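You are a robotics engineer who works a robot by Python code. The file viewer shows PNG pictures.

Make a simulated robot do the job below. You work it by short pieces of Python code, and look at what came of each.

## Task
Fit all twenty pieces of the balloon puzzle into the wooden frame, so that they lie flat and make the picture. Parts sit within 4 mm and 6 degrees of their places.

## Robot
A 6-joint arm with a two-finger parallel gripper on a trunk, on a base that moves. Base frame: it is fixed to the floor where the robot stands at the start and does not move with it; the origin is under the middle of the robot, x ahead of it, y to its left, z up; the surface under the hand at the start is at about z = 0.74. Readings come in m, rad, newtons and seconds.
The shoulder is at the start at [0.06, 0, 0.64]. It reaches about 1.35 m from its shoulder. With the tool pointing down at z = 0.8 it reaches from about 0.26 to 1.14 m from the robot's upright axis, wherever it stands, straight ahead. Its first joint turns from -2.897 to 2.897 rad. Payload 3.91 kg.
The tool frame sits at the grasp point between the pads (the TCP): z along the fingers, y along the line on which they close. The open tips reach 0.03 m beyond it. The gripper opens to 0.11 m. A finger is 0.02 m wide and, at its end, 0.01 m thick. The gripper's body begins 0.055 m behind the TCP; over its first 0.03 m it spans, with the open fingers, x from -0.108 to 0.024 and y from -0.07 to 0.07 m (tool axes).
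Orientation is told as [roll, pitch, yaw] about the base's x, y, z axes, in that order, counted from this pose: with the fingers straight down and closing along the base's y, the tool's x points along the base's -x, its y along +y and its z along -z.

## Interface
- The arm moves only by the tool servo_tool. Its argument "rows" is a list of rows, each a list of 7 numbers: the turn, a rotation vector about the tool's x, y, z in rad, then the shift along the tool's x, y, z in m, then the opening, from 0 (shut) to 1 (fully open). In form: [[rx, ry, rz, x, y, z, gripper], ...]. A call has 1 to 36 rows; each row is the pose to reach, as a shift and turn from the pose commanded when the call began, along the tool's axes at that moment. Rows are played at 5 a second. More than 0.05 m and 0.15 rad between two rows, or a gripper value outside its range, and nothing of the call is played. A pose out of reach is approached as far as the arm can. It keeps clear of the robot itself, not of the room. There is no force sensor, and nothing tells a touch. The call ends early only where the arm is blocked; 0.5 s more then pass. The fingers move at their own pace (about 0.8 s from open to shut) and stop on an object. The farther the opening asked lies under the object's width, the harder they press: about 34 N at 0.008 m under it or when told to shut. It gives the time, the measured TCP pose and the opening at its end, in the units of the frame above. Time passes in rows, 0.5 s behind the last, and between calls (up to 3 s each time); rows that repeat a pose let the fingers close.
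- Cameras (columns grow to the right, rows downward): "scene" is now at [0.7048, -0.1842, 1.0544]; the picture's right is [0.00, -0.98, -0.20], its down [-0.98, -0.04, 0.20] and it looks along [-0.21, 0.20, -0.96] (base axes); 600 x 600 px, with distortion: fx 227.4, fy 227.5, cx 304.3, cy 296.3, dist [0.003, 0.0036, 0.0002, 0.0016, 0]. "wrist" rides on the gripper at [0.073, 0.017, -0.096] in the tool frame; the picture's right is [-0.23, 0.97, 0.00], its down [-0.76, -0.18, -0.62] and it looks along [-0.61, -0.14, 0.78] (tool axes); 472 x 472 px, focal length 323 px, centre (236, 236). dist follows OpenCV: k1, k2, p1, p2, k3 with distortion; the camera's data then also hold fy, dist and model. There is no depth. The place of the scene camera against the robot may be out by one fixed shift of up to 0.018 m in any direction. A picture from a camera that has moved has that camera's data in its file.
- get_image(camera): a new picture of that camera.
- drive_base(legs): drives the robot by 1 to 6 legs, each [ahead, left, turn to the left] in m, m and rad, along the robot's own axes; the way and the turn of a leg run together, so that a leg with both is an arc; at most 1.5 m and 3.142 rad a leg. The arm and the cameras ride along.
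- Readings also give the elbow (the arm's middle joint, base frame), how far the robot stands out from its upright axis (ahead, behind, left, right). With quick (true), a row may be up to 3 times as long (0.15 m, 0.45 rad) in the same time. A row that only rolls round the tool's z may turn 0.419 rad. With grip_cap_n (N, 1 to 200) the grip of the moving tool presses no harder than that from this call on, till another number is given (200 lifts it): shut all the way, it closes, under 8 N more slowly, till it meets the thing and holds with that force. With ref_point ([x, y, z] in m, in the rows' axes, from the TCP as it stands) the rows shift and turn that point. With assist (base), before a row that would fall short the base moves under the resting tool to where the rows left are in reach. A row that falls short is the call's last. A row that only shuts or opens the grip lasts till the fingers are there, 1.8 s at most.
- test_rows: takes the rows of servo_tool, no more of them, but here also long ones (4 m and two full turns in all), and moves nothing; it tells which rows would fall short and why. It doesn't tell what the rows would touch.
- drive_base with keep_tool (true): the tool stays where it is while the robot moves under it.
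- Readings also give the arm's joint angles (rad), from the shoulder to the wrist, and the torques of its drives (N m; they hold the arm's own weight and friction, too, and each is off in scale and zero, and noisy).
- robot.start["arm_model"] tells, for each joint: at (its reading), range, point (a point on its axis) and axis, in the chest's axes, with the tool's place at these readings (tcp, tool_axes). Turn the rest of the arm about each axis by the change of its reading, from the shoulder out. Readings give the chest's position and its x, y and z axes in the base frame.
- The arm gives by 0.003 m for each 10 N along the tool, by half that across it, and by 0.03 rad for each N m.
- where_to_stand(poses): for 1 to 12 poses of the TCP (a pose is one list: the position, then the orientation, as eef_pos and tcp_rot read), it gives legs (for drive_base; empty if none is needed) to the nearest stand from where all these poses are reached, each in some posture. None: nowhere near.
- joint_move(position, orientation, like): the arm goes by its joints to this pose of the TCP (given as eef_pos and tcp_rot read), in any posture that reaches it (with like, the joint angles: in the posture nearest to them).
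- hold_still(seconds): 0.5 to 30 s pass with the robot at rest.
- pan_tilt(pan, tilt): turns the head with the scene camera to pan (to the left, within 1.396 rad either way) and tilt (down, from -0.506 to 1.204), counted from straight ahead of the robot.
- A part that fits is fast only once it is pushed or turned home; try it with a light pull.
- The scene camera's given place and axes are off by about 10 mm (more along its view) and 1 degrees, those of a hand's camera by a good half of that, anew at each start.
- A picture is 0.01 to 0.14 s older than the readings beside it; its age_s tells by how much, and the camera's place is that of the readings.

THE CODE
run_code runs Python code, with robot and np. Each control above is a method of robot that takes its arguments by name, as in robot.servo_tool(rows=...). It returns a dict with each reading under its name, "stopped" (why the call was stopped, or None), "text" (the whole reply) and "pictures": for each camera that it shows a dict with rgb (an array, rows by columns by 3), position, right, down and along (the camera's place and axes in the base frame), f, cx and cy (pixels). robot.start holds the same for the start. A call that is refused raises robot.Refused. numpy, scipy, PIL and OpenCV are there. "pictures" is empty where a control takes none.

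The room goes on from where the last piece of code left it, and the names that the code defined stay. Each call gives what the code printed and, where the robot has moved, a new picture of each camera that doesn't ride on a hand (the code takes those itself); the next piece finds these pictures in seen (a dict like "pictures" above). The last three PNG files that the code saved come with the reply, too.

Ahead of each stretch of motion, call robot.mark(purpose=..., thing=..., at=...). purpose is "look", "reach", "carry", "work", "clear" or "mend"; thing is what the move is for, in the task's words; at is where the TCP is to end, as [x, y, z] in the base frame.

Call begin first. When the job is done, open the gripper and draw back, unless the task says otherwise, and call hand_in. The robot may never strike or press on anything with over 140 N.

Request:
begin()

```text
The code runs in /workdir/runs/start0.
time: 0.0
eef_pos: [0.6213, -0.2107, 1.0478]
tcp_rot: [-0.001, -0.001, -0.001]
opening: 0.1103
joint angles: [0.36, 0.0, 0.0, 1.614, 0.0, 1.524, -0.36]
joint torques: [0.74, -21.86, 0.74, -21.78, -0.07, 0.01, -0.18]
elbow: [0.1022, -0.0142, 1.2325]
robot x, y, heading: [-0.002, 0.0006, 0.002]
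stands out: [0.741, 0.305, 0.305, 0.305]
chest position: [0.0623, 0.0008, 0.6393]
chest axes: [[1.0, 0.0, -0.0029], [0.0, 1.0, 0.0007], [0.0029, -0.0007, 1.0]]
head pan, tilt: [0.204, 0.208]
at 0 s; pictures: scene
```

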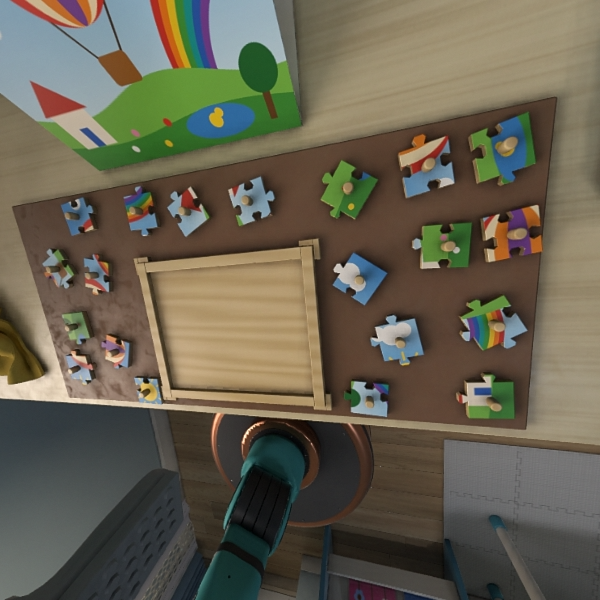

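```python
import numpy as np, cv2
from PIL import Image
print({k:(v if k not in('pictures',) else None) for k,v in robot.start.items()})
s=robot.get_image(camera='scene'); w=robot.get_image(camera='wrist')
for r in (s,w):
    print(r['text'])
    for k,p in r['pictures'].items():
        print(k,{a:b for a,b in p.items() if a!='rgb'})
S0=s['pictures']['scene']; W0=w['pictures']['wrist']
Image.fromarray(S0['rgb']).resize((1500,1500),Image.LANCZOS).save('s0.png')
Image.fromarray(W0['rgb']).resize((944,944),Image.LANCZOS).save('w0.png')
```

```text
{'stopped': None, 'text': 'time: 0.0\neef_pos: [0.6213, -0.2107, 1.0478]\ntcp_rot: [-0.001, -0.001, -0.001]\nopening: 0.1103\njoint angles: [0.36, 0.0, 0.0, 1.614, 0.0, 1.524, -0.36]\njoint torques: [0.74, -21.86, 0.74, -21.78, -0.07, 0.01, -0.18]\nelbow: [0.1022, -0.0142, 1.2325]\nrobot x, y, heading: [-0.002, 0.0006, 0.002]\nstands out: [0.741, 0.305, 0.305, 0.305]\nchest position: [0.0623, 0.0008, 0.6393]\nchest axes: [[1.0, 0.0, -0.0029], [0.0, 1.0, 0.0007], [0.0029, -0.0007, 1.0]]\nhead pan, tilt: [0.204, 0.208]', 'time': 0.0, 'eef_pos': [0.6213, -0.2107, 1.0478], 'tcp_rot': [-0.001, -0.001, -0.001], 'opening': 0.1103, 'joint angles': [0.36, 0.0, 0.0, 1.614, 0.0, 1.524, -0.36], 'joint torques': [0.74, -21.86, 0.74, -21.78, -0.07, 0.01, -0.18], 'elbow': [0.1022, -0.0142, 1.2325], 'robot x, y, heading': [-0.002, 0.0006, 0.002], 'stands out': [0.741, 0.305, 0.305, 0.305], 'chest position': [0.0623, 0.0008, 0.6393], 'chest axes': [[1.0, 0.0, -0.0029], [0.0, 1.0, 0.0007], [0.0029, -0.0007, 1.0]], 'head pan, tilt': [0.204, 0.208], 'pictures': None, 'arm_model': {'at': [0.35867, 0.0, 0.0, 1.61478, 0.00017, 1.5242, -0.35884], 'range': [[-2.86234, 2.86234], [-1.46608, 2.05949], [0.0, 0.0], [0.03491, 2.56563], [-2.86234, 2.86234], [-2.00713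, 2.00713], [-3.00197, 3.00197]], 'point': [[-0.0014, 0.0004, -0.1493], [-0.0019, 0.0005, 0.0007], [-0.0024, 0.0006, 0.1785], [0.0397, -0.0153, 0.5936], [0.2053, -0.0774, 0.6326], [0.5534, -0.208, 0.6174], [0.5538, -0.2081, 0.5474]], 'axis': [[0.0029, -0.0007, -1.0], [0.3511, 0.9363, 0.0003], [0.0, 0.0, 0.0], [0.3511, 0.9363, 0.0003], [0.9356, -0.3508, -0.0411], [0.3511, 0.9363, 0.0005], [0.0053, -0.0015, -1.0]], 'slides': [False, False, False, False, False, False, False], 'tcp': [0.5545, -0.2083, 0.4124], 'tool_axes': [[-1.0, -0.0002, -0.0053], [-0.0002, 1.0, -0.0015], [0.0053, -0.0015, -1.0]]}}
taken
scene {'position': array([ 0.7048, -0.1842,  1.0544]), 'right': array([ 1.000e-04, -9.791e-01, -2.034e-01]), 'down': array([-0.9785, -0.042 ,  0.2017]), 'along': array([-0.206 ,  0.199 , -0.9581]), 'f': 227.4, 'cx': 304.3, 'cy': 296.3, 'fy': 227.5, 'dist': array([0.003 , 0.0036, 0.0002, 0.0016, 0.    ]), 'model': 'radial', 'age_s': 0.127}
taken
wrist {'position': array([ 0.5477, -0.1931,  1.1428]), 'right': array([ 2.282e-01,  9.736e-01, -7.000e-04]), 'down': array([ 0.7619, -0.1782,  0.6226]), 'along': array([ 0.606 , -0.1426, -0.7825]), 'f': 323.3, 'cx': 236.0, 'cy': 236.0, 'age_s': 0.117}
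at 0 s; pictures: s0.png, w0.png
```

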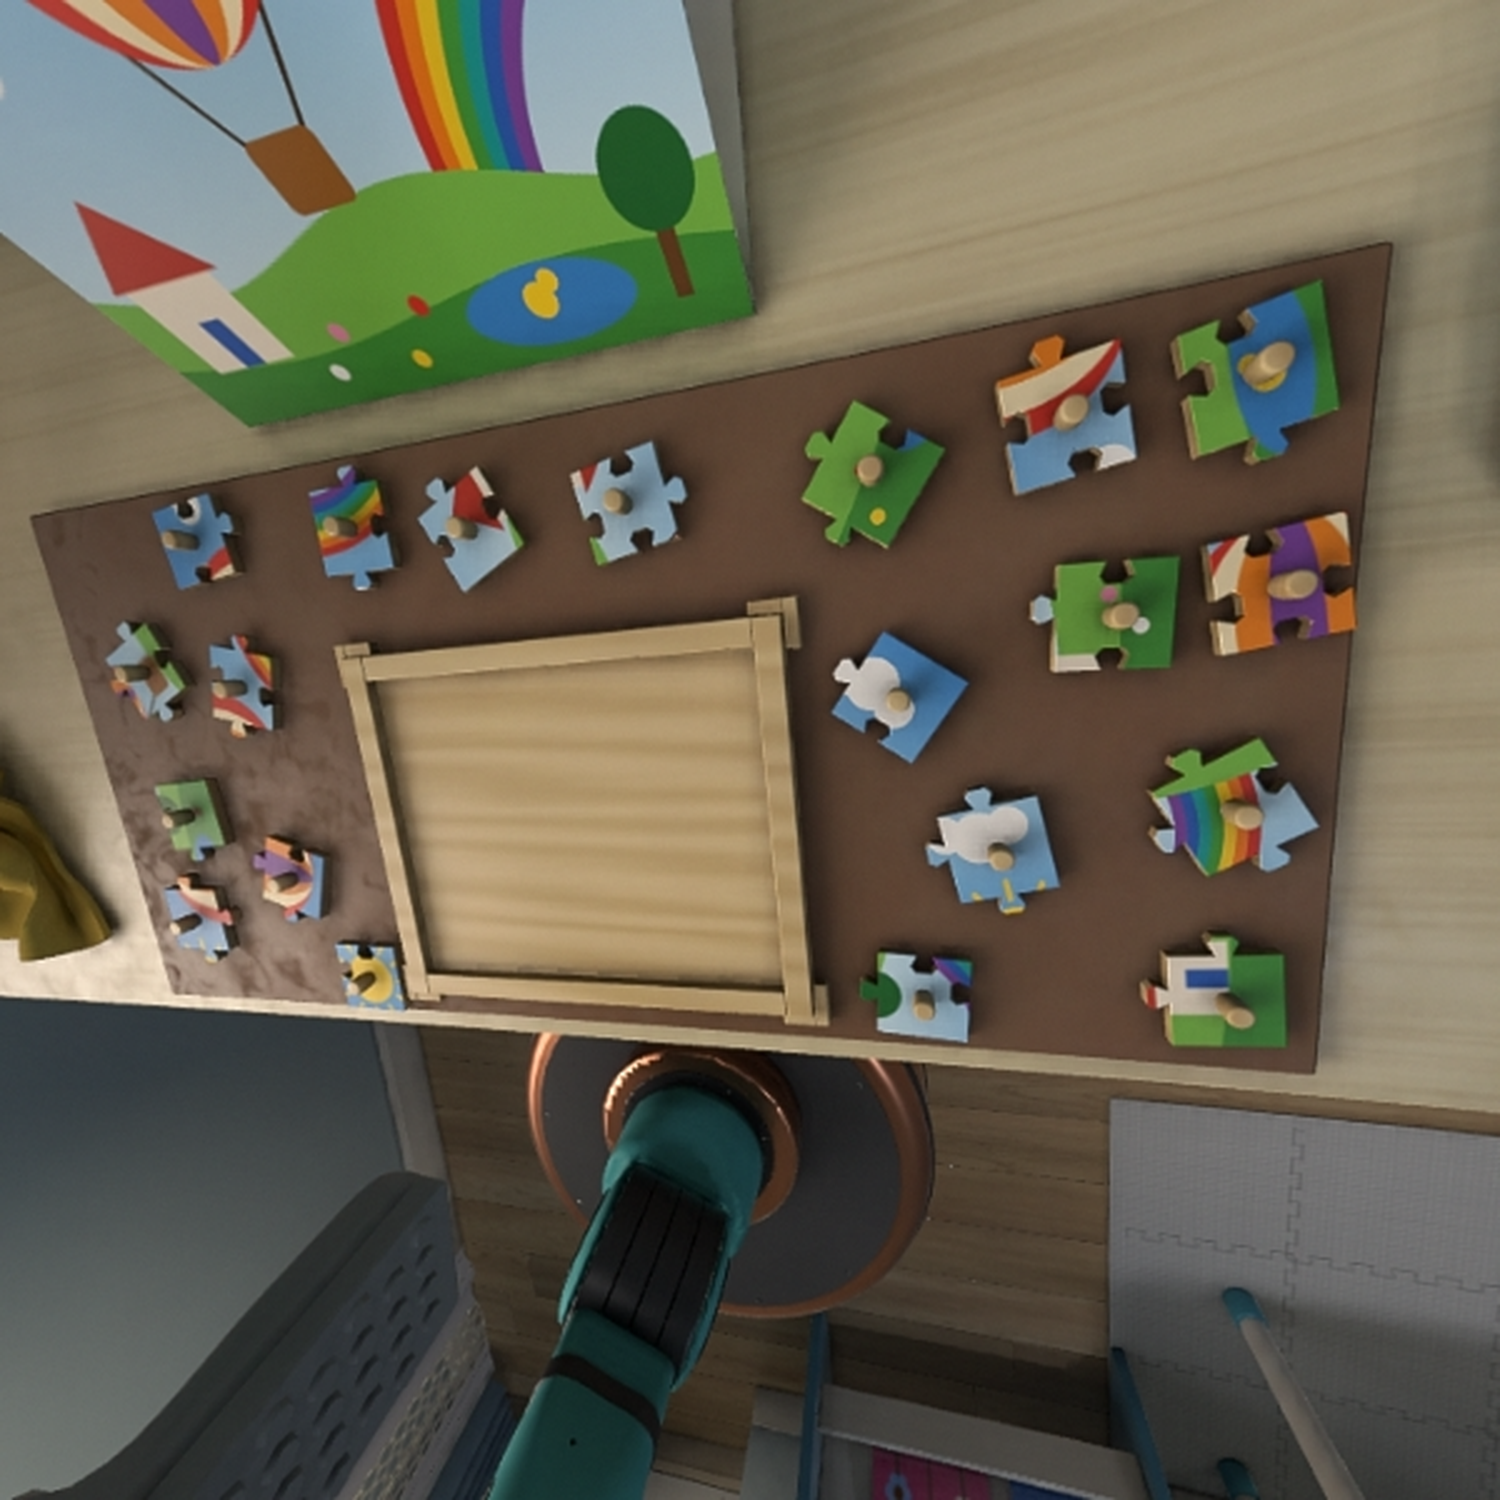

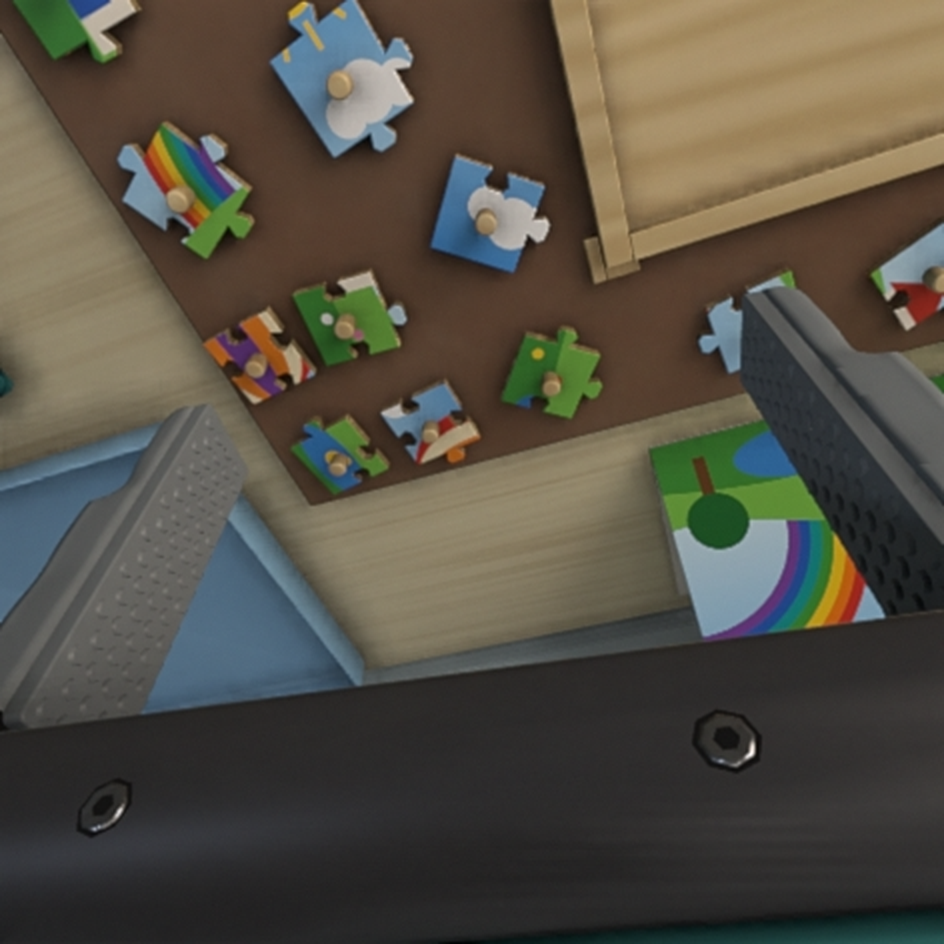

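```python
def proj(P,cam):
    P=np.asarray(P,float); d=P-cam['position']
    z=d@cam['along']; x=(d@cam['right'])/z; y=(d@cam['down'])/z
    if 'dist' in cam and cam['dist'] is not None:
        k1,k2,p1,p2,k3=cam['dist']; r2=x*x+y*y; rad=1+k1*r2+k2*r2**2+k3*r2**3
        x,y=x*rad+2*p1*x*y+p2*(r2+2*x*x), y*rad+p1*(r2+2*y*y)+2*p2*x*y
    return np.stack([cam['cx']+cam['f']*x, cam['cy']+cam.get('fy',cam['f'])*y],-1)
def ray(uv,cam):
    uv=np.asarray(uv,float)
    x=(uv[...,0]-cam['cx'])/cam['f']; y=(uv[...,1]-cam['cy'])/cam.get('fy',cam['f'])
    if 'dist' in cam and cam['dist'] is not None:
        k1,k2,p1,p2,k3=cam['dist']; x0,y0=x.copy(),y.copy()
        for i in range(10):
            r2=x*x+y*y; rad=1+k1*r2+k2*r2**2+k3*r2**3
            x=(x0-(2*p1*x*y+p2*(r2+2*x*x)))/rad; y=(y0-(p1*(r2+2*y*y)+2*p2*x*y))/rad
    return x[...,None]*cam['right']+y[...,None]*cam['down']+cam['along']
def back(uv,cam,z):
    d=ray(uv,cam); t=(z-cam['position'][2])/d[...,2]
    return cam['position']+t[...,None]*d
def rect(cam,z,x0,x1,y0,y1,res):
    # image: up=+x, right=-y
    xs=np.arange(x1,x0,-res); ys=np.arange(y1,y0,-res)
    X,Y=np.meshgrid(xs,ys,indexing='ij')
    uv=proj(np.stack([X,Y,np.full_like(X,z)],-1),cam).astype(np.float32)
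    return cv2.remap(cam['rgb'],uv[...,0],uv[...,1],cv2.INTER_CUBIC)
im=rect(S0,0.75,0.40,0.95,-0.55,0.55,0.0006)
Image.fromarray(im).save('r0.png'); print(im.shape)
im=rect(W0,0.75,0.40,0.95,-0.55,0.55,0.0006)
Image.fromarray(im).save('r1.png')
def tri(obs):
    A=np.zeros((3,3));b=np.zeros(3)
    for uv,c in obs:
        d=ray(uv,c);d/=np.linalg.norm(d);M=np.eye(3)-np.outer(d,d);A+=M;b+=M@c['position']
    return np.linalg.solve(A,b)
print(tri([(np.array([1392,243])/2.5,S0),(np.array([312,505])/2,W0)]))
print(tri([(np.array([967,683])/2.5,S0),(np.array([431,246])/2,W0)]))
print(tri([(np.array([900,701])/2.5,S0),(np.array([486,220])/2,W0)]))
print(tri([(np.array([1000,857])/2.5,S0),(np.array([339,84])/2,W0)]))
```

```text
(917, 1834, 3)
[ 0.86147355 -0.39479406  0.73223344]
[ 0.67407436 -0.23804056  0.75261307]
[ 0.66491258 -0.20374938  0.76067489]
[ 0.58166387 -0.26192216  0.75136794]
at 0 s; pictures: r0.png, r1.png
```

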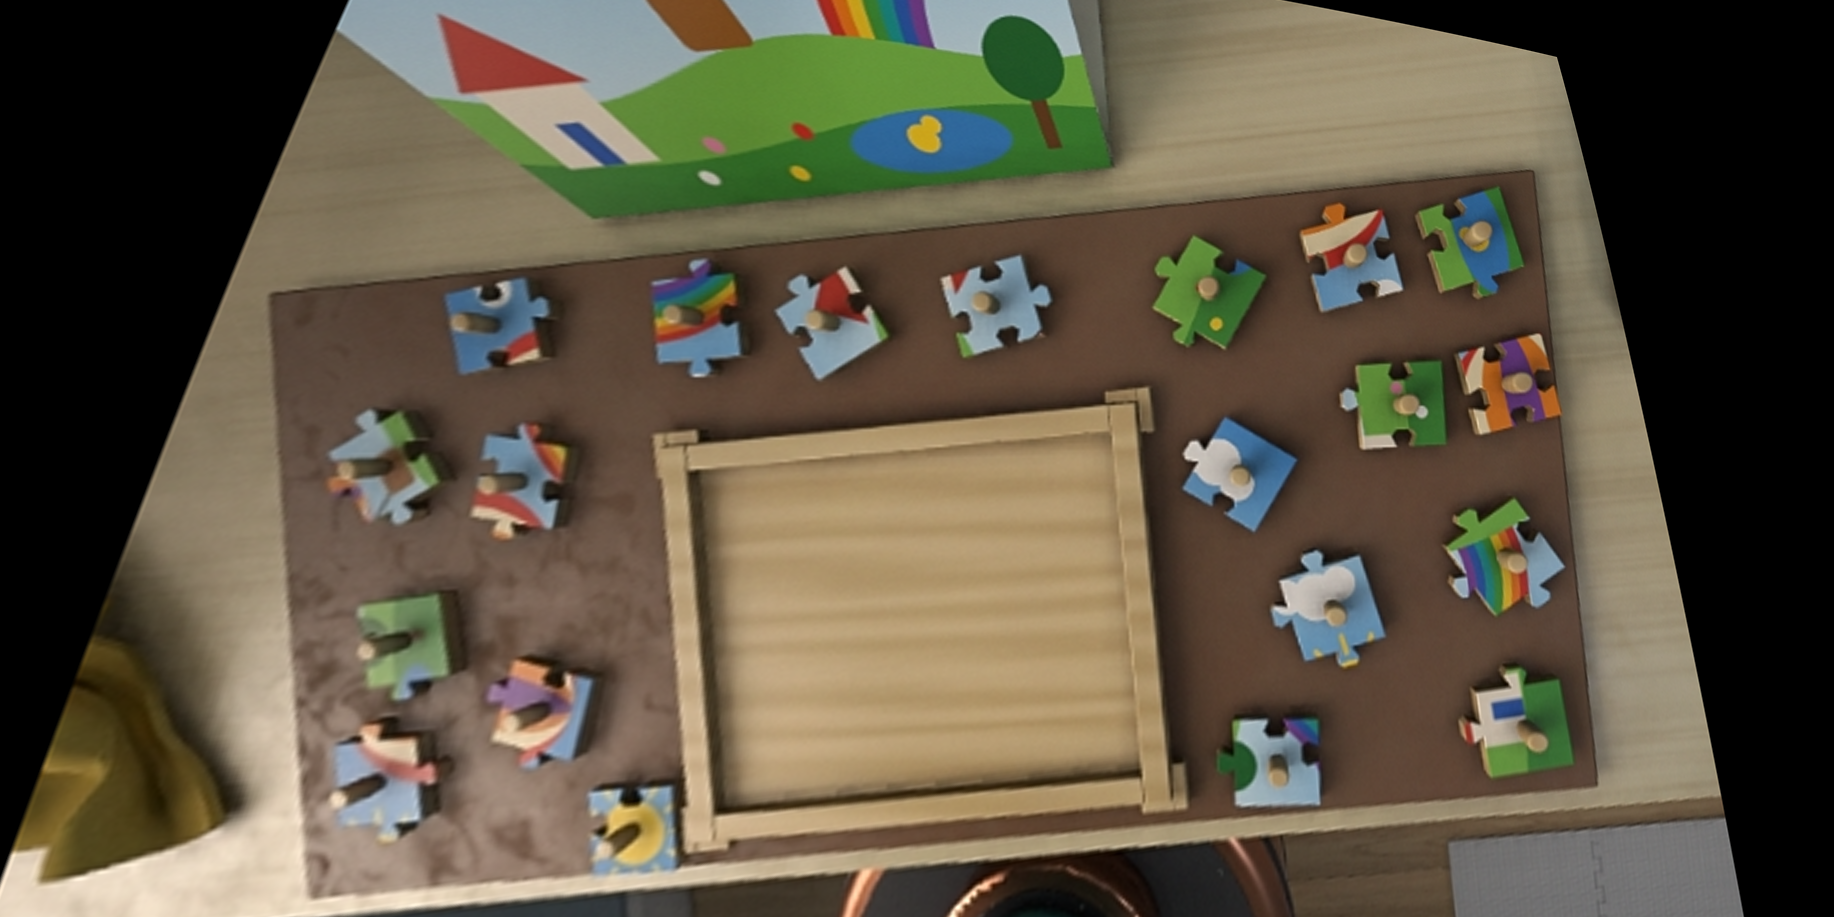

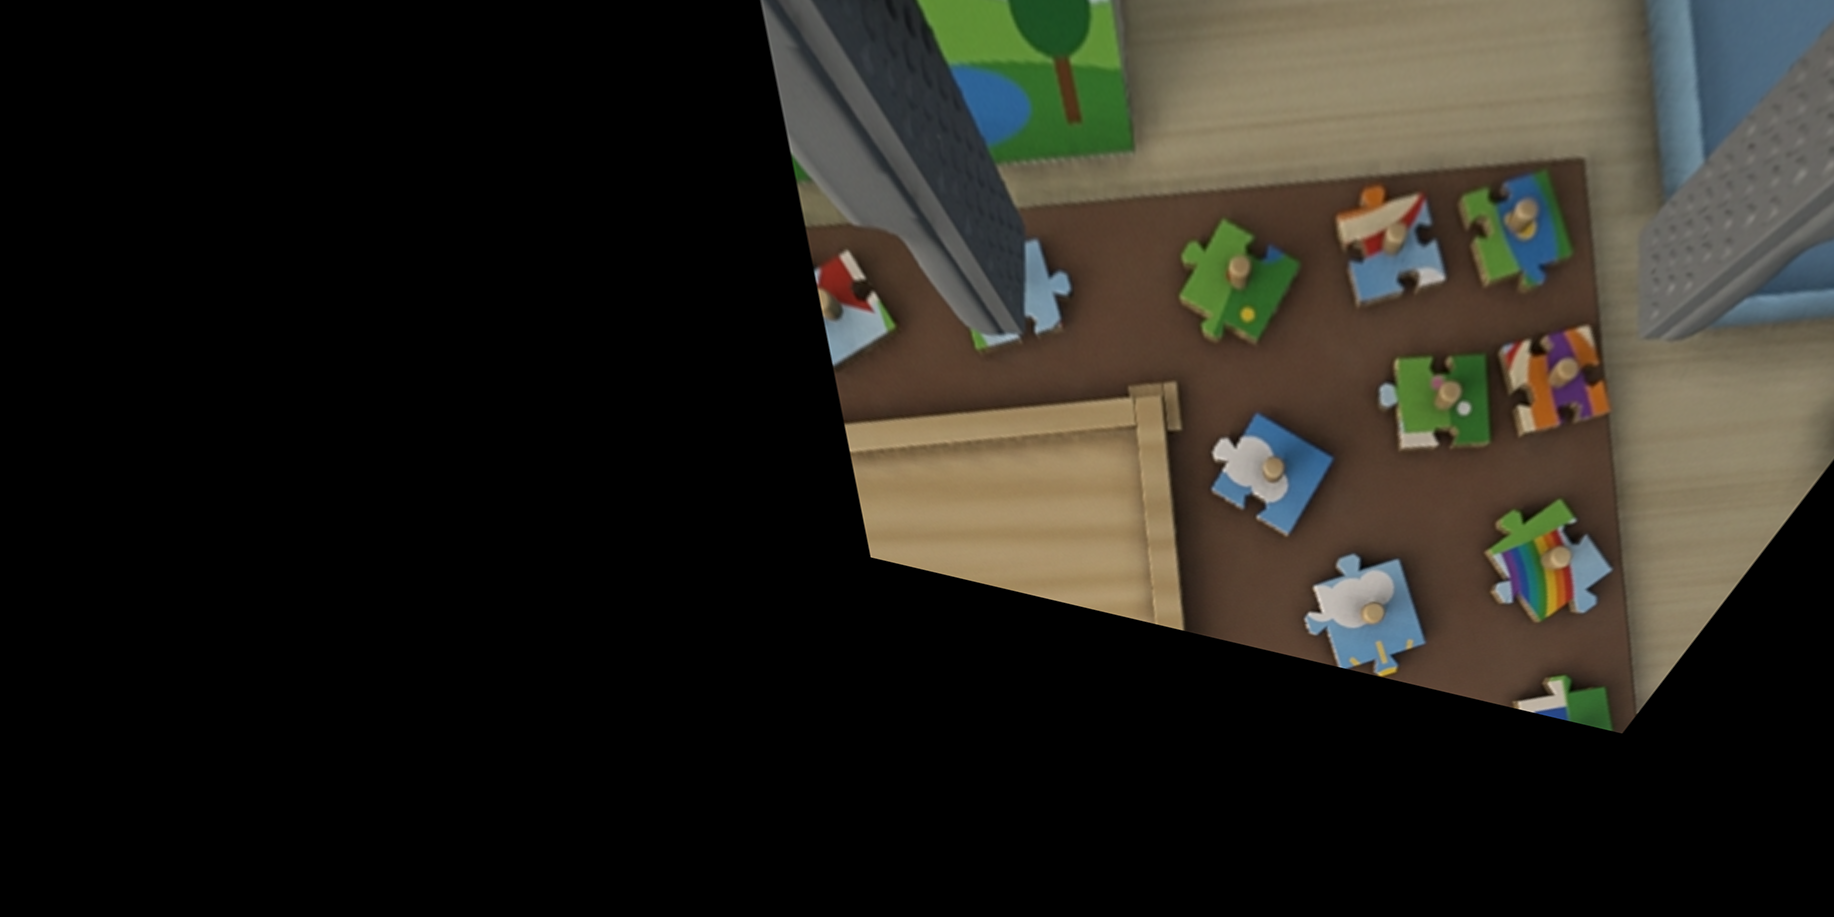

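```python
from scipy.spatial.transform import Rotation as Rot
import pickle,time
R0=np.diag([-1.,1,-1])
def rpy2R(r): return Rot.from_euler('xyz',r).as_matrix()@R0
def Ryaw(y): return rpy2R([0,0,y])
CMD={'p':np.array(robot.start['eef_pos'],float),'R':rpy2R(robot.start['tcp_rot']),'g':1.0,'yaw':0.0}
LAST=dict(robot.start)
IM=[]
def snap(tag,cam='wrist'):
    r=robot.get_image(camera=cam); p=dict(r['pictures'][cam])
    p.update(tag=tag,cam=cam,eef=np.array(LAST['eef_pos']),rot=np.array(LAST['tcp_rot']),opening=LAST['opening'],cmd_p=CMD['p'].copy(),cmd_R=CMD['R'].copy(),q=np.array(LAST['joint angles']))
    IM.append(p); return p
W0=snap('start')
def play(poses,**kw):
    # poses: list of (p,yaw,g) absolute commanded
    global LAST
    assert len(poses)<=36,len(poses)
    rows=[]
    for p,y,g in poses:
        rv=Rot.from_matrix(CMD['R'].T@Ryaw(y)).as_rotvec(); sh=CMD['R'].T@(np.asarray(p)-CMD['p'])
        rows.append([*map(float,rv),*map(float,sh),float(g)])
    r=robot.servo_tool(rows=rows,**kw)
    p,y,g=poses[-1]; CMD.update(p=np.array(p,float),R=Ryaw(y),g=g,yaw=y)
    LAST=r
    print('t',r['time'],'pos',r['eef_pos'],'rot',r['tcp_rot'],'open',r['opening'],'err mm',np.round((np.array(r['eef_pos'])-CMD['p'])*1e3,1),'stopped',r['stopped'])
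    return r
def line(p1,y1,g1,vmax=0.04,wmax=0.14,nmin=2):
    p0,y0,g0=CMD['p'],CMD['yaw'],CMD['g']; p1=np.array(p1,float)
    n=nmin
    while True:
        t=np.arange(n+1)/n; s=0.5*t+0.5*(3*t**2-2*t**3); d=np.diff(s).max()
        if d*np.linalg.norm(p1-p0)<=vmax and d*abs(y1-y0)<=wmax: break
        n+=1
    return [(p0+(p1-p0)*k,y0+(y1-y0)*k,g0+(g1-g0)*k) for k in s[1:]]
robot.mark(purpose='reach',thing='puzzle piece: top right corner (cloud)',at=[0.669,-0.214,0.785])
r=play(line([0.660,-0.213,0.90],np.radians(-22),0.6))
print(r['text'])
w=snap('J_way')
print({a:b for a,b in w.items() if a!='rgb'})
Image.fromarray(w['rgb']).resize((1416,1416),Image.LANCZOS).save('w1.png')
```

```text
t 2.4 pos [0.6572, -0.2092, 0.9009] rot [0.004, 0.005, -0.384] open 0.0658 err mm [-2.8  3.8  0.9] stopped None
time: 2.4
eef_pos: [0.6572, -0.2092, 0.9009]
tcp_rot: [0.004, 0.005, -0.384]
opening: 0.0658
joint angles: [0.339, 0.082, 0.0, 1.792, 0.003, 1.271, 0.044]
joint torques: [1.03, -27.48, 0.37, -20.28, 0.04, 0.17, -0.23]
elbow: [0.1492, -0.0321, 1.2261]
joints allow a turn about the tool's z of: [2.967, -2.967]
robot x, y, heading: [-0.002, 0.0006, 0.002]
stands out: [0.783, 0.305, 0.305, 0.305]
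chest position: [0.0624, 0.0008, 0.6393]
chest axes: [[1.0, 0.0, -0.0032], [0.0, 1.0, 0.0008], [0.0032, -0.0008, 1.0]]
head pan, tilt: [0.204, 0.208]
{'position': array([ 0.5959, -0.1677,  0.9974]), 'right': array([0.5748, 0.8183, 0.    ]), 'down': array([ 0.643 , -0.4517,  0.6185]), 'along': array([ 0.5061, -0.3554, -0.7859]), 'f': 323.3, 'cx': 236.0, 'cy': 236.0, 'age_s': 0.119, 'tag': 'J_way', 'cam': 'wrist', 'eef': array([ 0.6572, -0.2092,  0.9009]), 'rot': array([ 0.004,  0.005, -0.384]), 'opening': 0.0658, 'cmd_p': array([ 0.66 , -0.213,  0.9  ]), 'cmd_R': array([[-0.92718385,  0.37460659,  0.        ],
       [ 0.37460659,  0.92718385,  0.        ],
       [ 0.        ,  0.        , -1.        ]]), 'q': array([0.339, 0.082, 0.   , 1.792, 0.003, 1.271, 0.044])}
at 2 s; pictures: scene, w1.png
```

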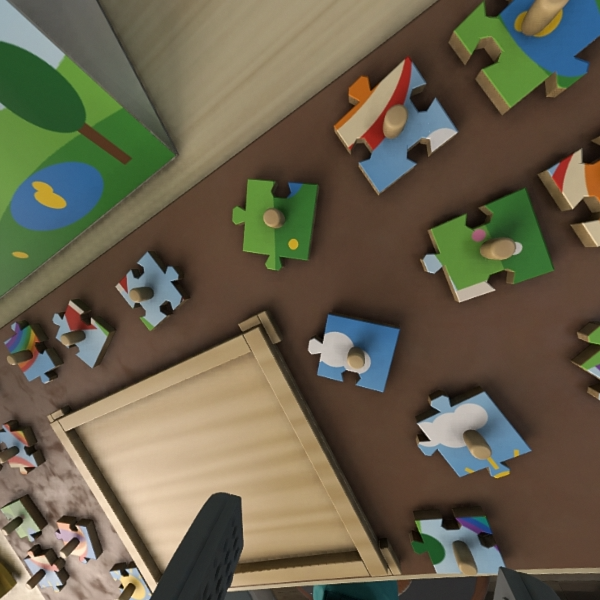

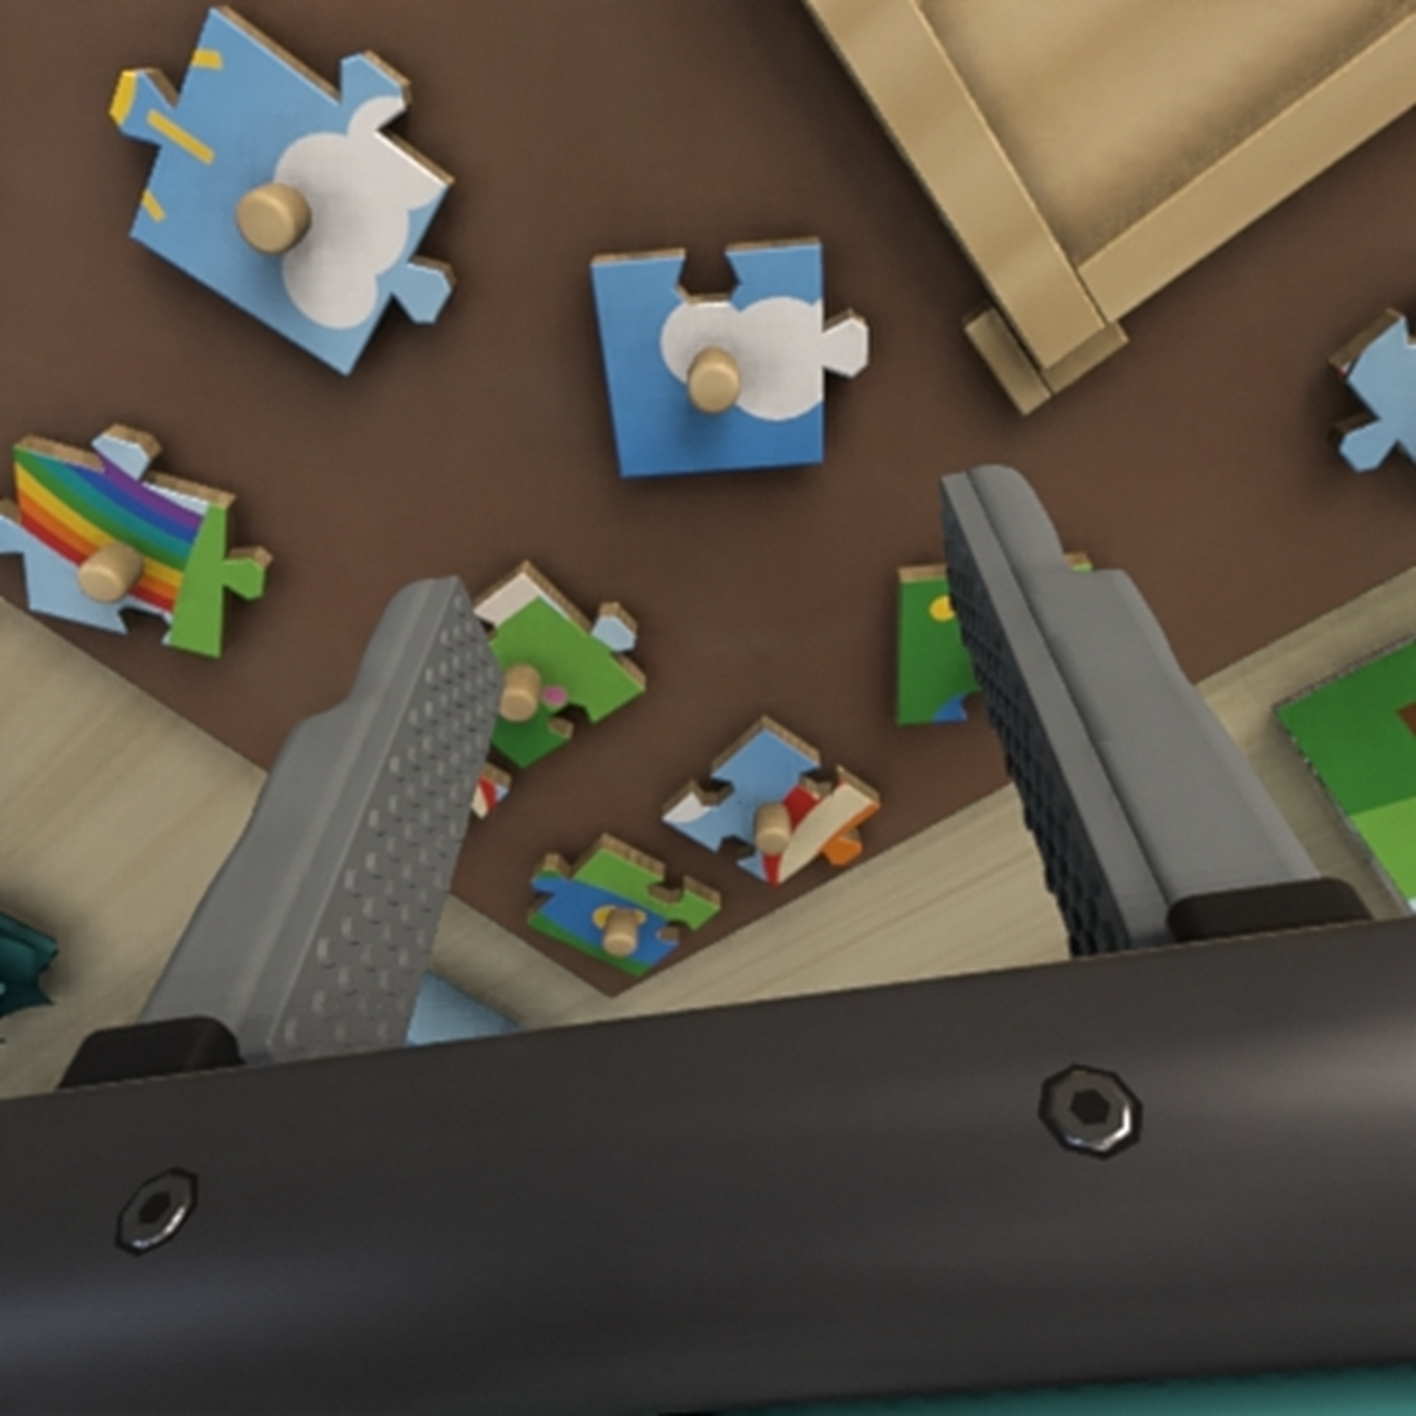

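```python
s=snap('J_way','scene')
S0.update(tag='start',cam='scene',eef=W0['eef'],rot=W0['rot'],opening=W0['opening'],cmd_p=W0['cmd_p'],cmd_R=W0['cmd_R'],q=W0['q'])
IM.insert(1,S0)
for p in IM:
    R=rpy2R(p['rot'])
    print(p['tag'],p['cam'],np.round(R.T@(p['position']-p['eef']),4),[np.round(R.T@p[k],4) for k in('right','down','along')])
AM=robot.start['arm_model']
def fk(q,r):
    p=np.array(AM['tcp']);R=np.array(AM['tool_axes']).T
    for i in range(6,-1,-1):
        a=np.array(AM['axis'][i]); 
        if np.linalg.norm(a)<.5: continue
        Q=Rot.from_rotvec(a/np.linalg.norm(a)*(q[i]-AM['at'][i])).as_matrix(); c=np.array(AM['point'][i])
        p=c+Q@(p-c);R=Q@R
    C=np.array(r['chest axes']).T
    return np.array(r['chest position'])+C@p, Rot.from_matrix(C@R@R0).as_euler('xyz')
print(fk(robot.start['joint angles'],robot.start),robot.start['eef_pos'])
print(fk(LAST['joint angles'],LAST),LAST['eef_pos'])
Image.fromarray(s['rgb']).resize((1800,1800),Image.LANCZOS).save('s1.png')
Image.fromarray(w['rgb'][60:180,180:310]).resize((1300,1200),Image.BICUBIC).save('w1c.png')
import os; print(os.cpu_count())
try:
    import numba; print('numba')
except Exception as e: print(e)
```

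```text
start wrist [ 0.0735  0.0174 -0.0951] [array([-0.2272,  0.9738, -0.    ]), array([-0.7627, -0.1781, -0.6217]), array([-0.6054, -0.1412,  0.7832])]
start scene [-0.0835  0.0266 -0.0065] [array([-9.000e-04, -9.789e-01,  2.044e-01]), array([ 0.9783, -0.0432, -0.2026]), array([0.2072, 0.1998, 0.9577])]
J_way wrist [ 0.0729  0.0159 -0.0961] [array([-0.2264,  0.974 ,  0.0028]), array([-0.7623, -0.1754, -0.623 ]), array([-0.6063, -0.143 ,  0.7823])]
J_way scene [-0.0844  0.0251 -0.0064] [array([-8.000e-04, -9.794e-01,  2.021e-01]), array([ 0.9785, -0.0423, -0.2017]), array([0.2061, 0.1977, 0.9583])]
(array([ 0.61787679, -0.2086272 ,  1.05037476]), array([-1.30701085e-03, -3.25630430e-03,  4.01683558e-05])) [0.6213, -0.2107, 1.0478]
(array([ 0.65491241, -0.20777106,  0.90257502]), array([ 0.00261261,  0.00392762, -0.38385626])) [0.6572, -0.2092, 0.9009]
2
No module named 'numba'
at 2 s; pictures: s1.png, w1c.png
```

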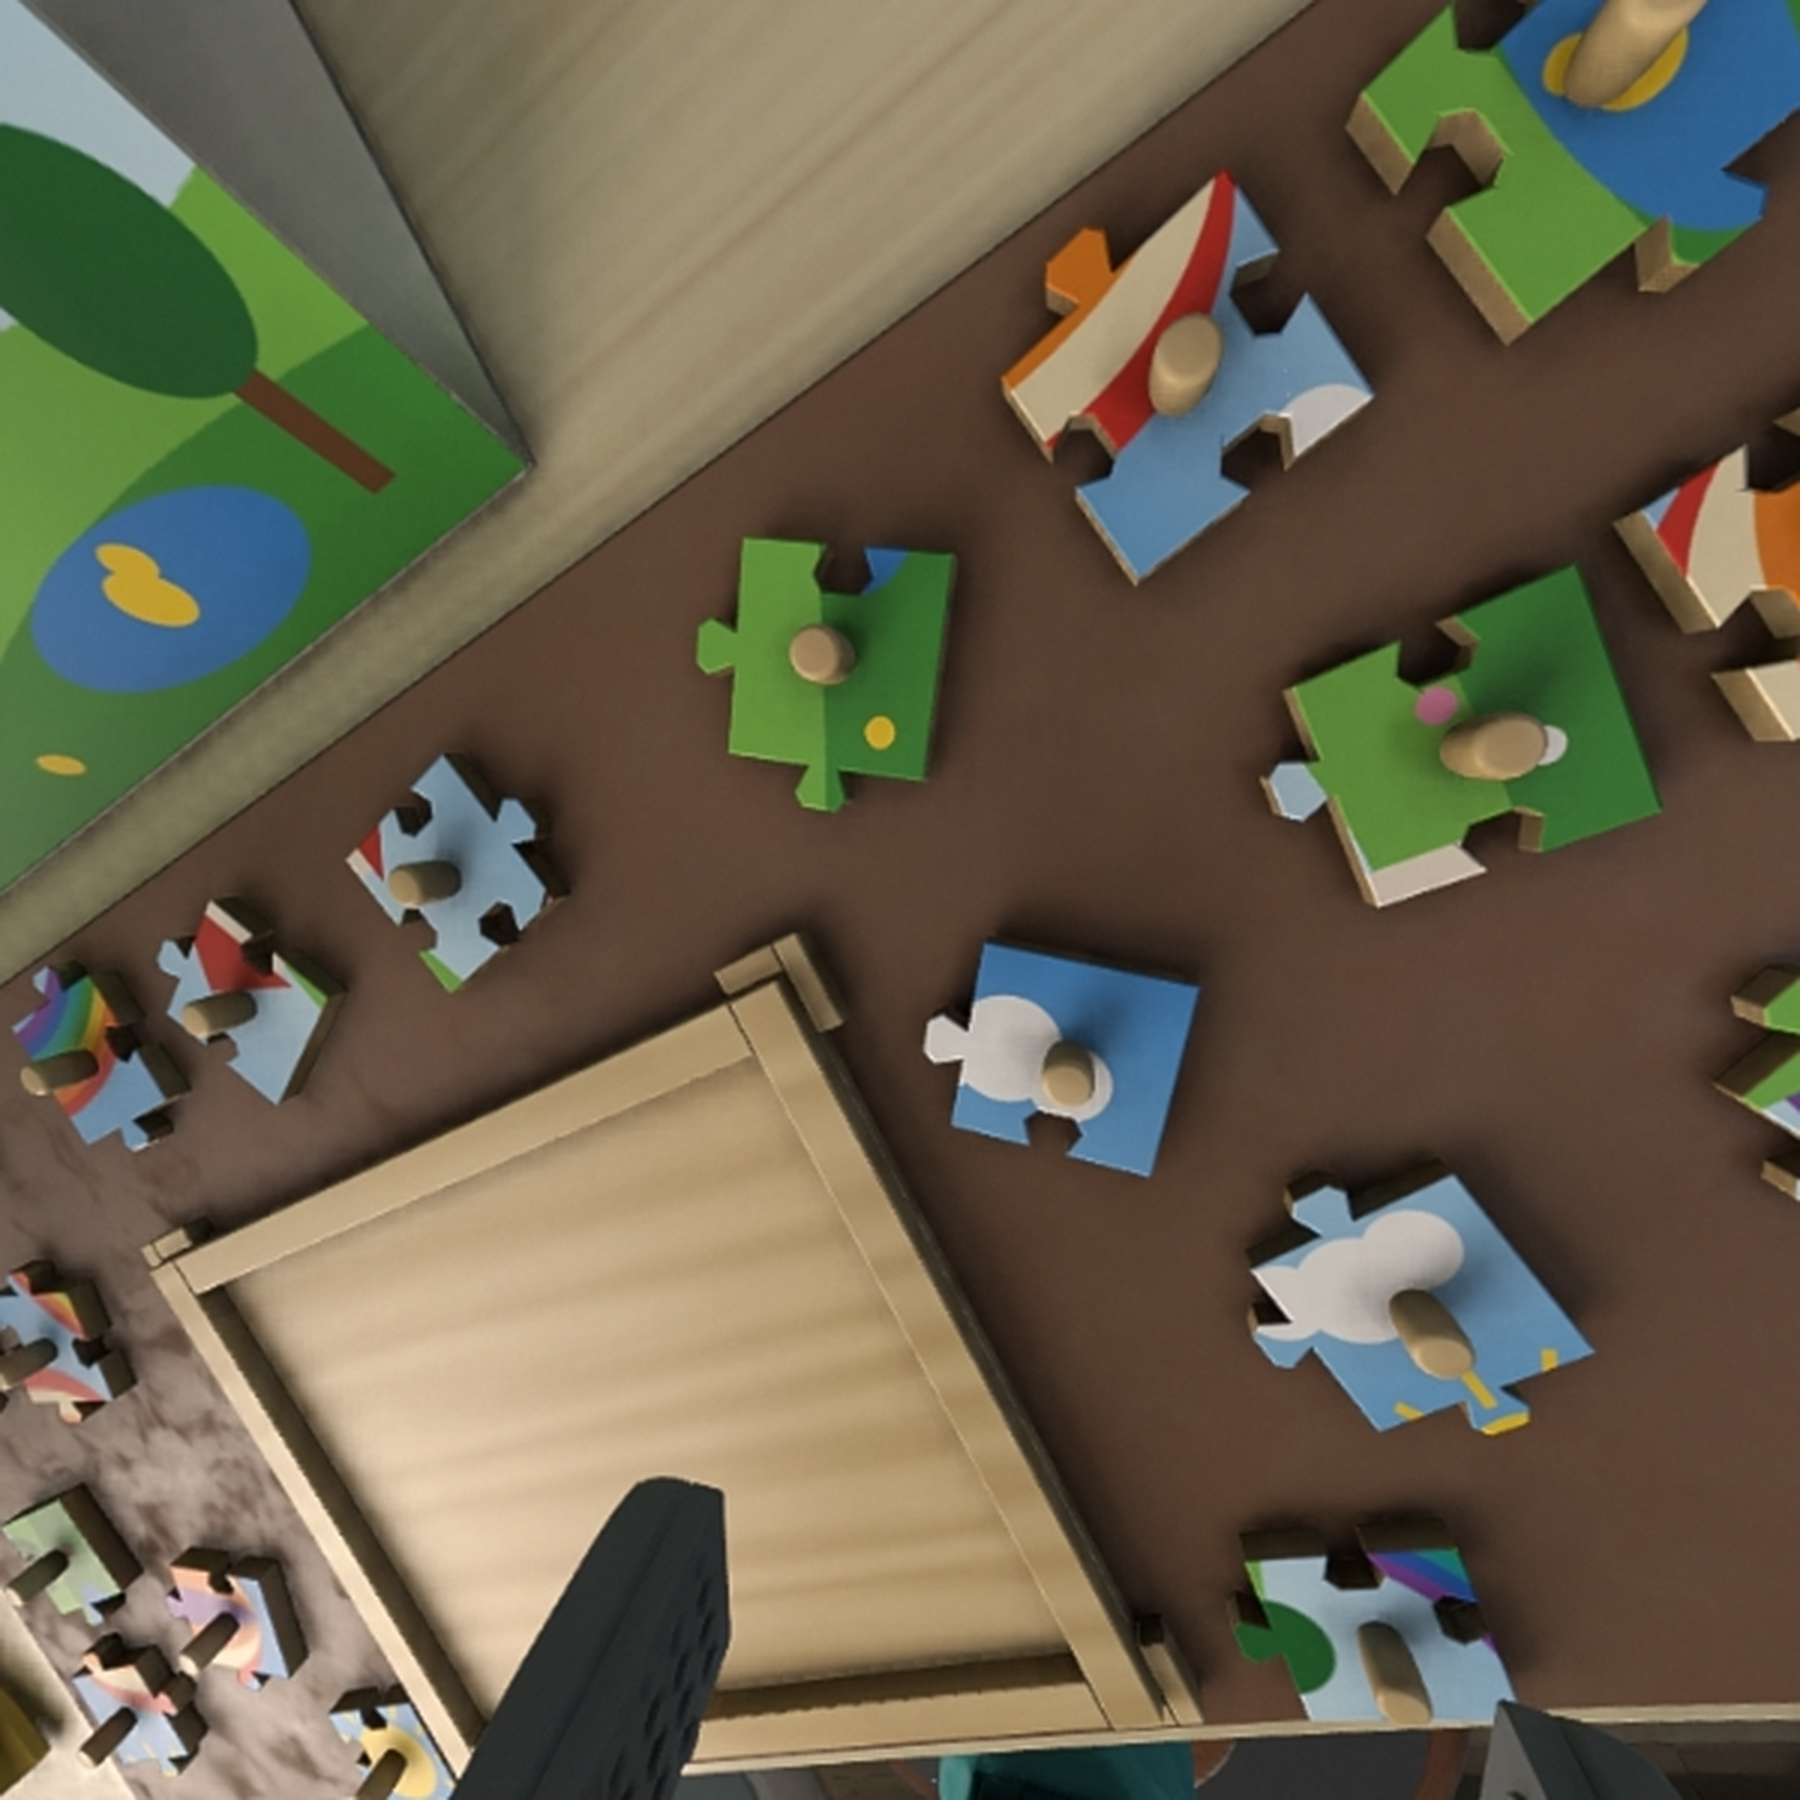

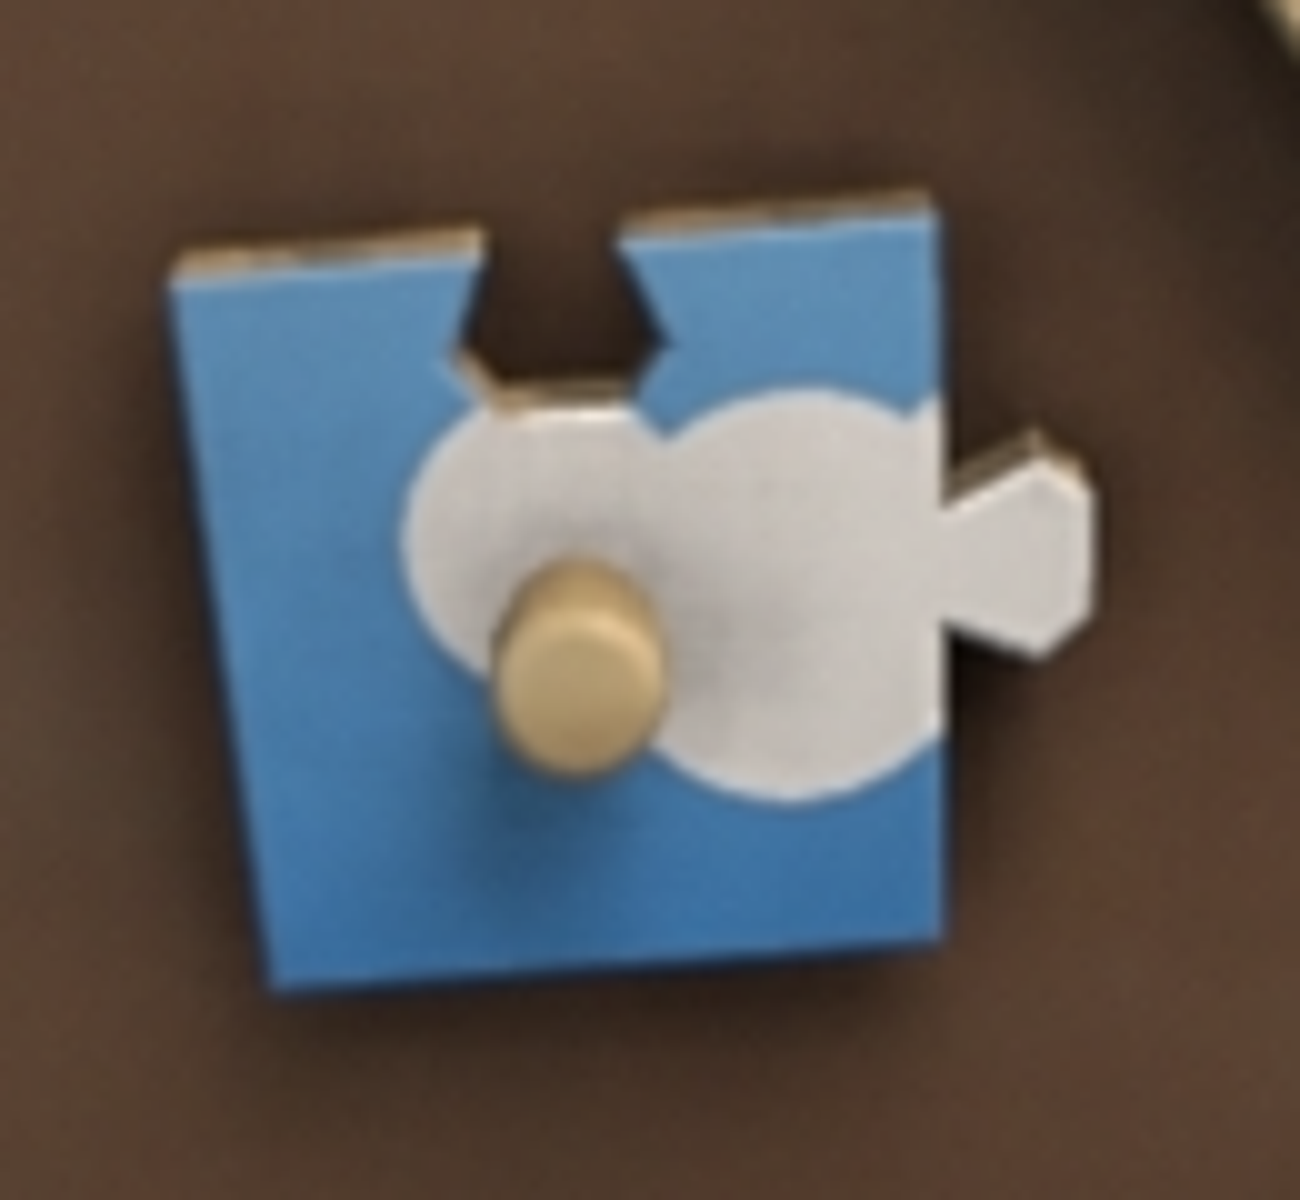

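```python
def camR(p):
    M=np.stack([p['right'],p['down'],p['along']],1); U,_,V=np.linalg.svd(M); return U@V
for a,b in((IM[0],IM[1]),(IM[2],IM[3])):
    print(camR(a).T@(b['position']-a['position']),Rot.from_matrix(camR(a).T@camR(b)).as_rotvec())
for i in range(3):
    r=robot.get_image(camera='wrist')['pictures']['wrist']; print(r['position'],r['along'],r['age_s'],np.abs(r['rgb'].astype(float)-IM[2]['rgb']).mean())
    r=robot.get_image(camera='scene')['pictures']['scene']; print(r['position'],r['along'],r['age_s'],np.abs(r['rgb'].astype(float)-IM[3]['rgb']).mean())
print(seen['scene']['position'])
Image.fromarray(rect(IM[2],0.75,0.50,0.85,-0.42,0.0,0.0003)).save('r0.png')
Image.fromarray(rect(IM[3],0.75,0.50,0.85,-0.42,0.0,0.0003)).save('r1.png')
```

```text
[0.04457969 0.06308104 0.1631184 ] [ 0.37356439 -1.28405149  2.64715483]
[0.04480597 0.06244441 0.16418371] [ 0.37446189 -1.28443061  2.64841207]
[ 0.5959 -0.1677  0.9974] [ 0.5061 -0.3554 -0.7859] 0.119 2.958560758402758
[ 0.7449 -0.2176  0.907 ] [-0.12    0.2658 -0.9565] 0.129 0.8533277777777778
[ 0.5959 -0.1677  0.9974] [ 0.5061 -0.3554 -0.7859] 0.119 6.387447033898305
[ 0.7449 -0.2176  0.907 ] [-0.12    0.2658 -0.9565] 0.129 0.8556277777777778
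[ 0.5959 -0.1677  0.9974] [ 0.5061 -0.3554 -0.7859] 0.119 7.491658587091832
[ 0.7449 -0.2176  0.907 ] [-0.12    0.2658 -0.9565] 0.129 0.854825
[ 0.7449 -0.2176  0.907 ]
at 2 s; pictures: r0.png, r1.png
```

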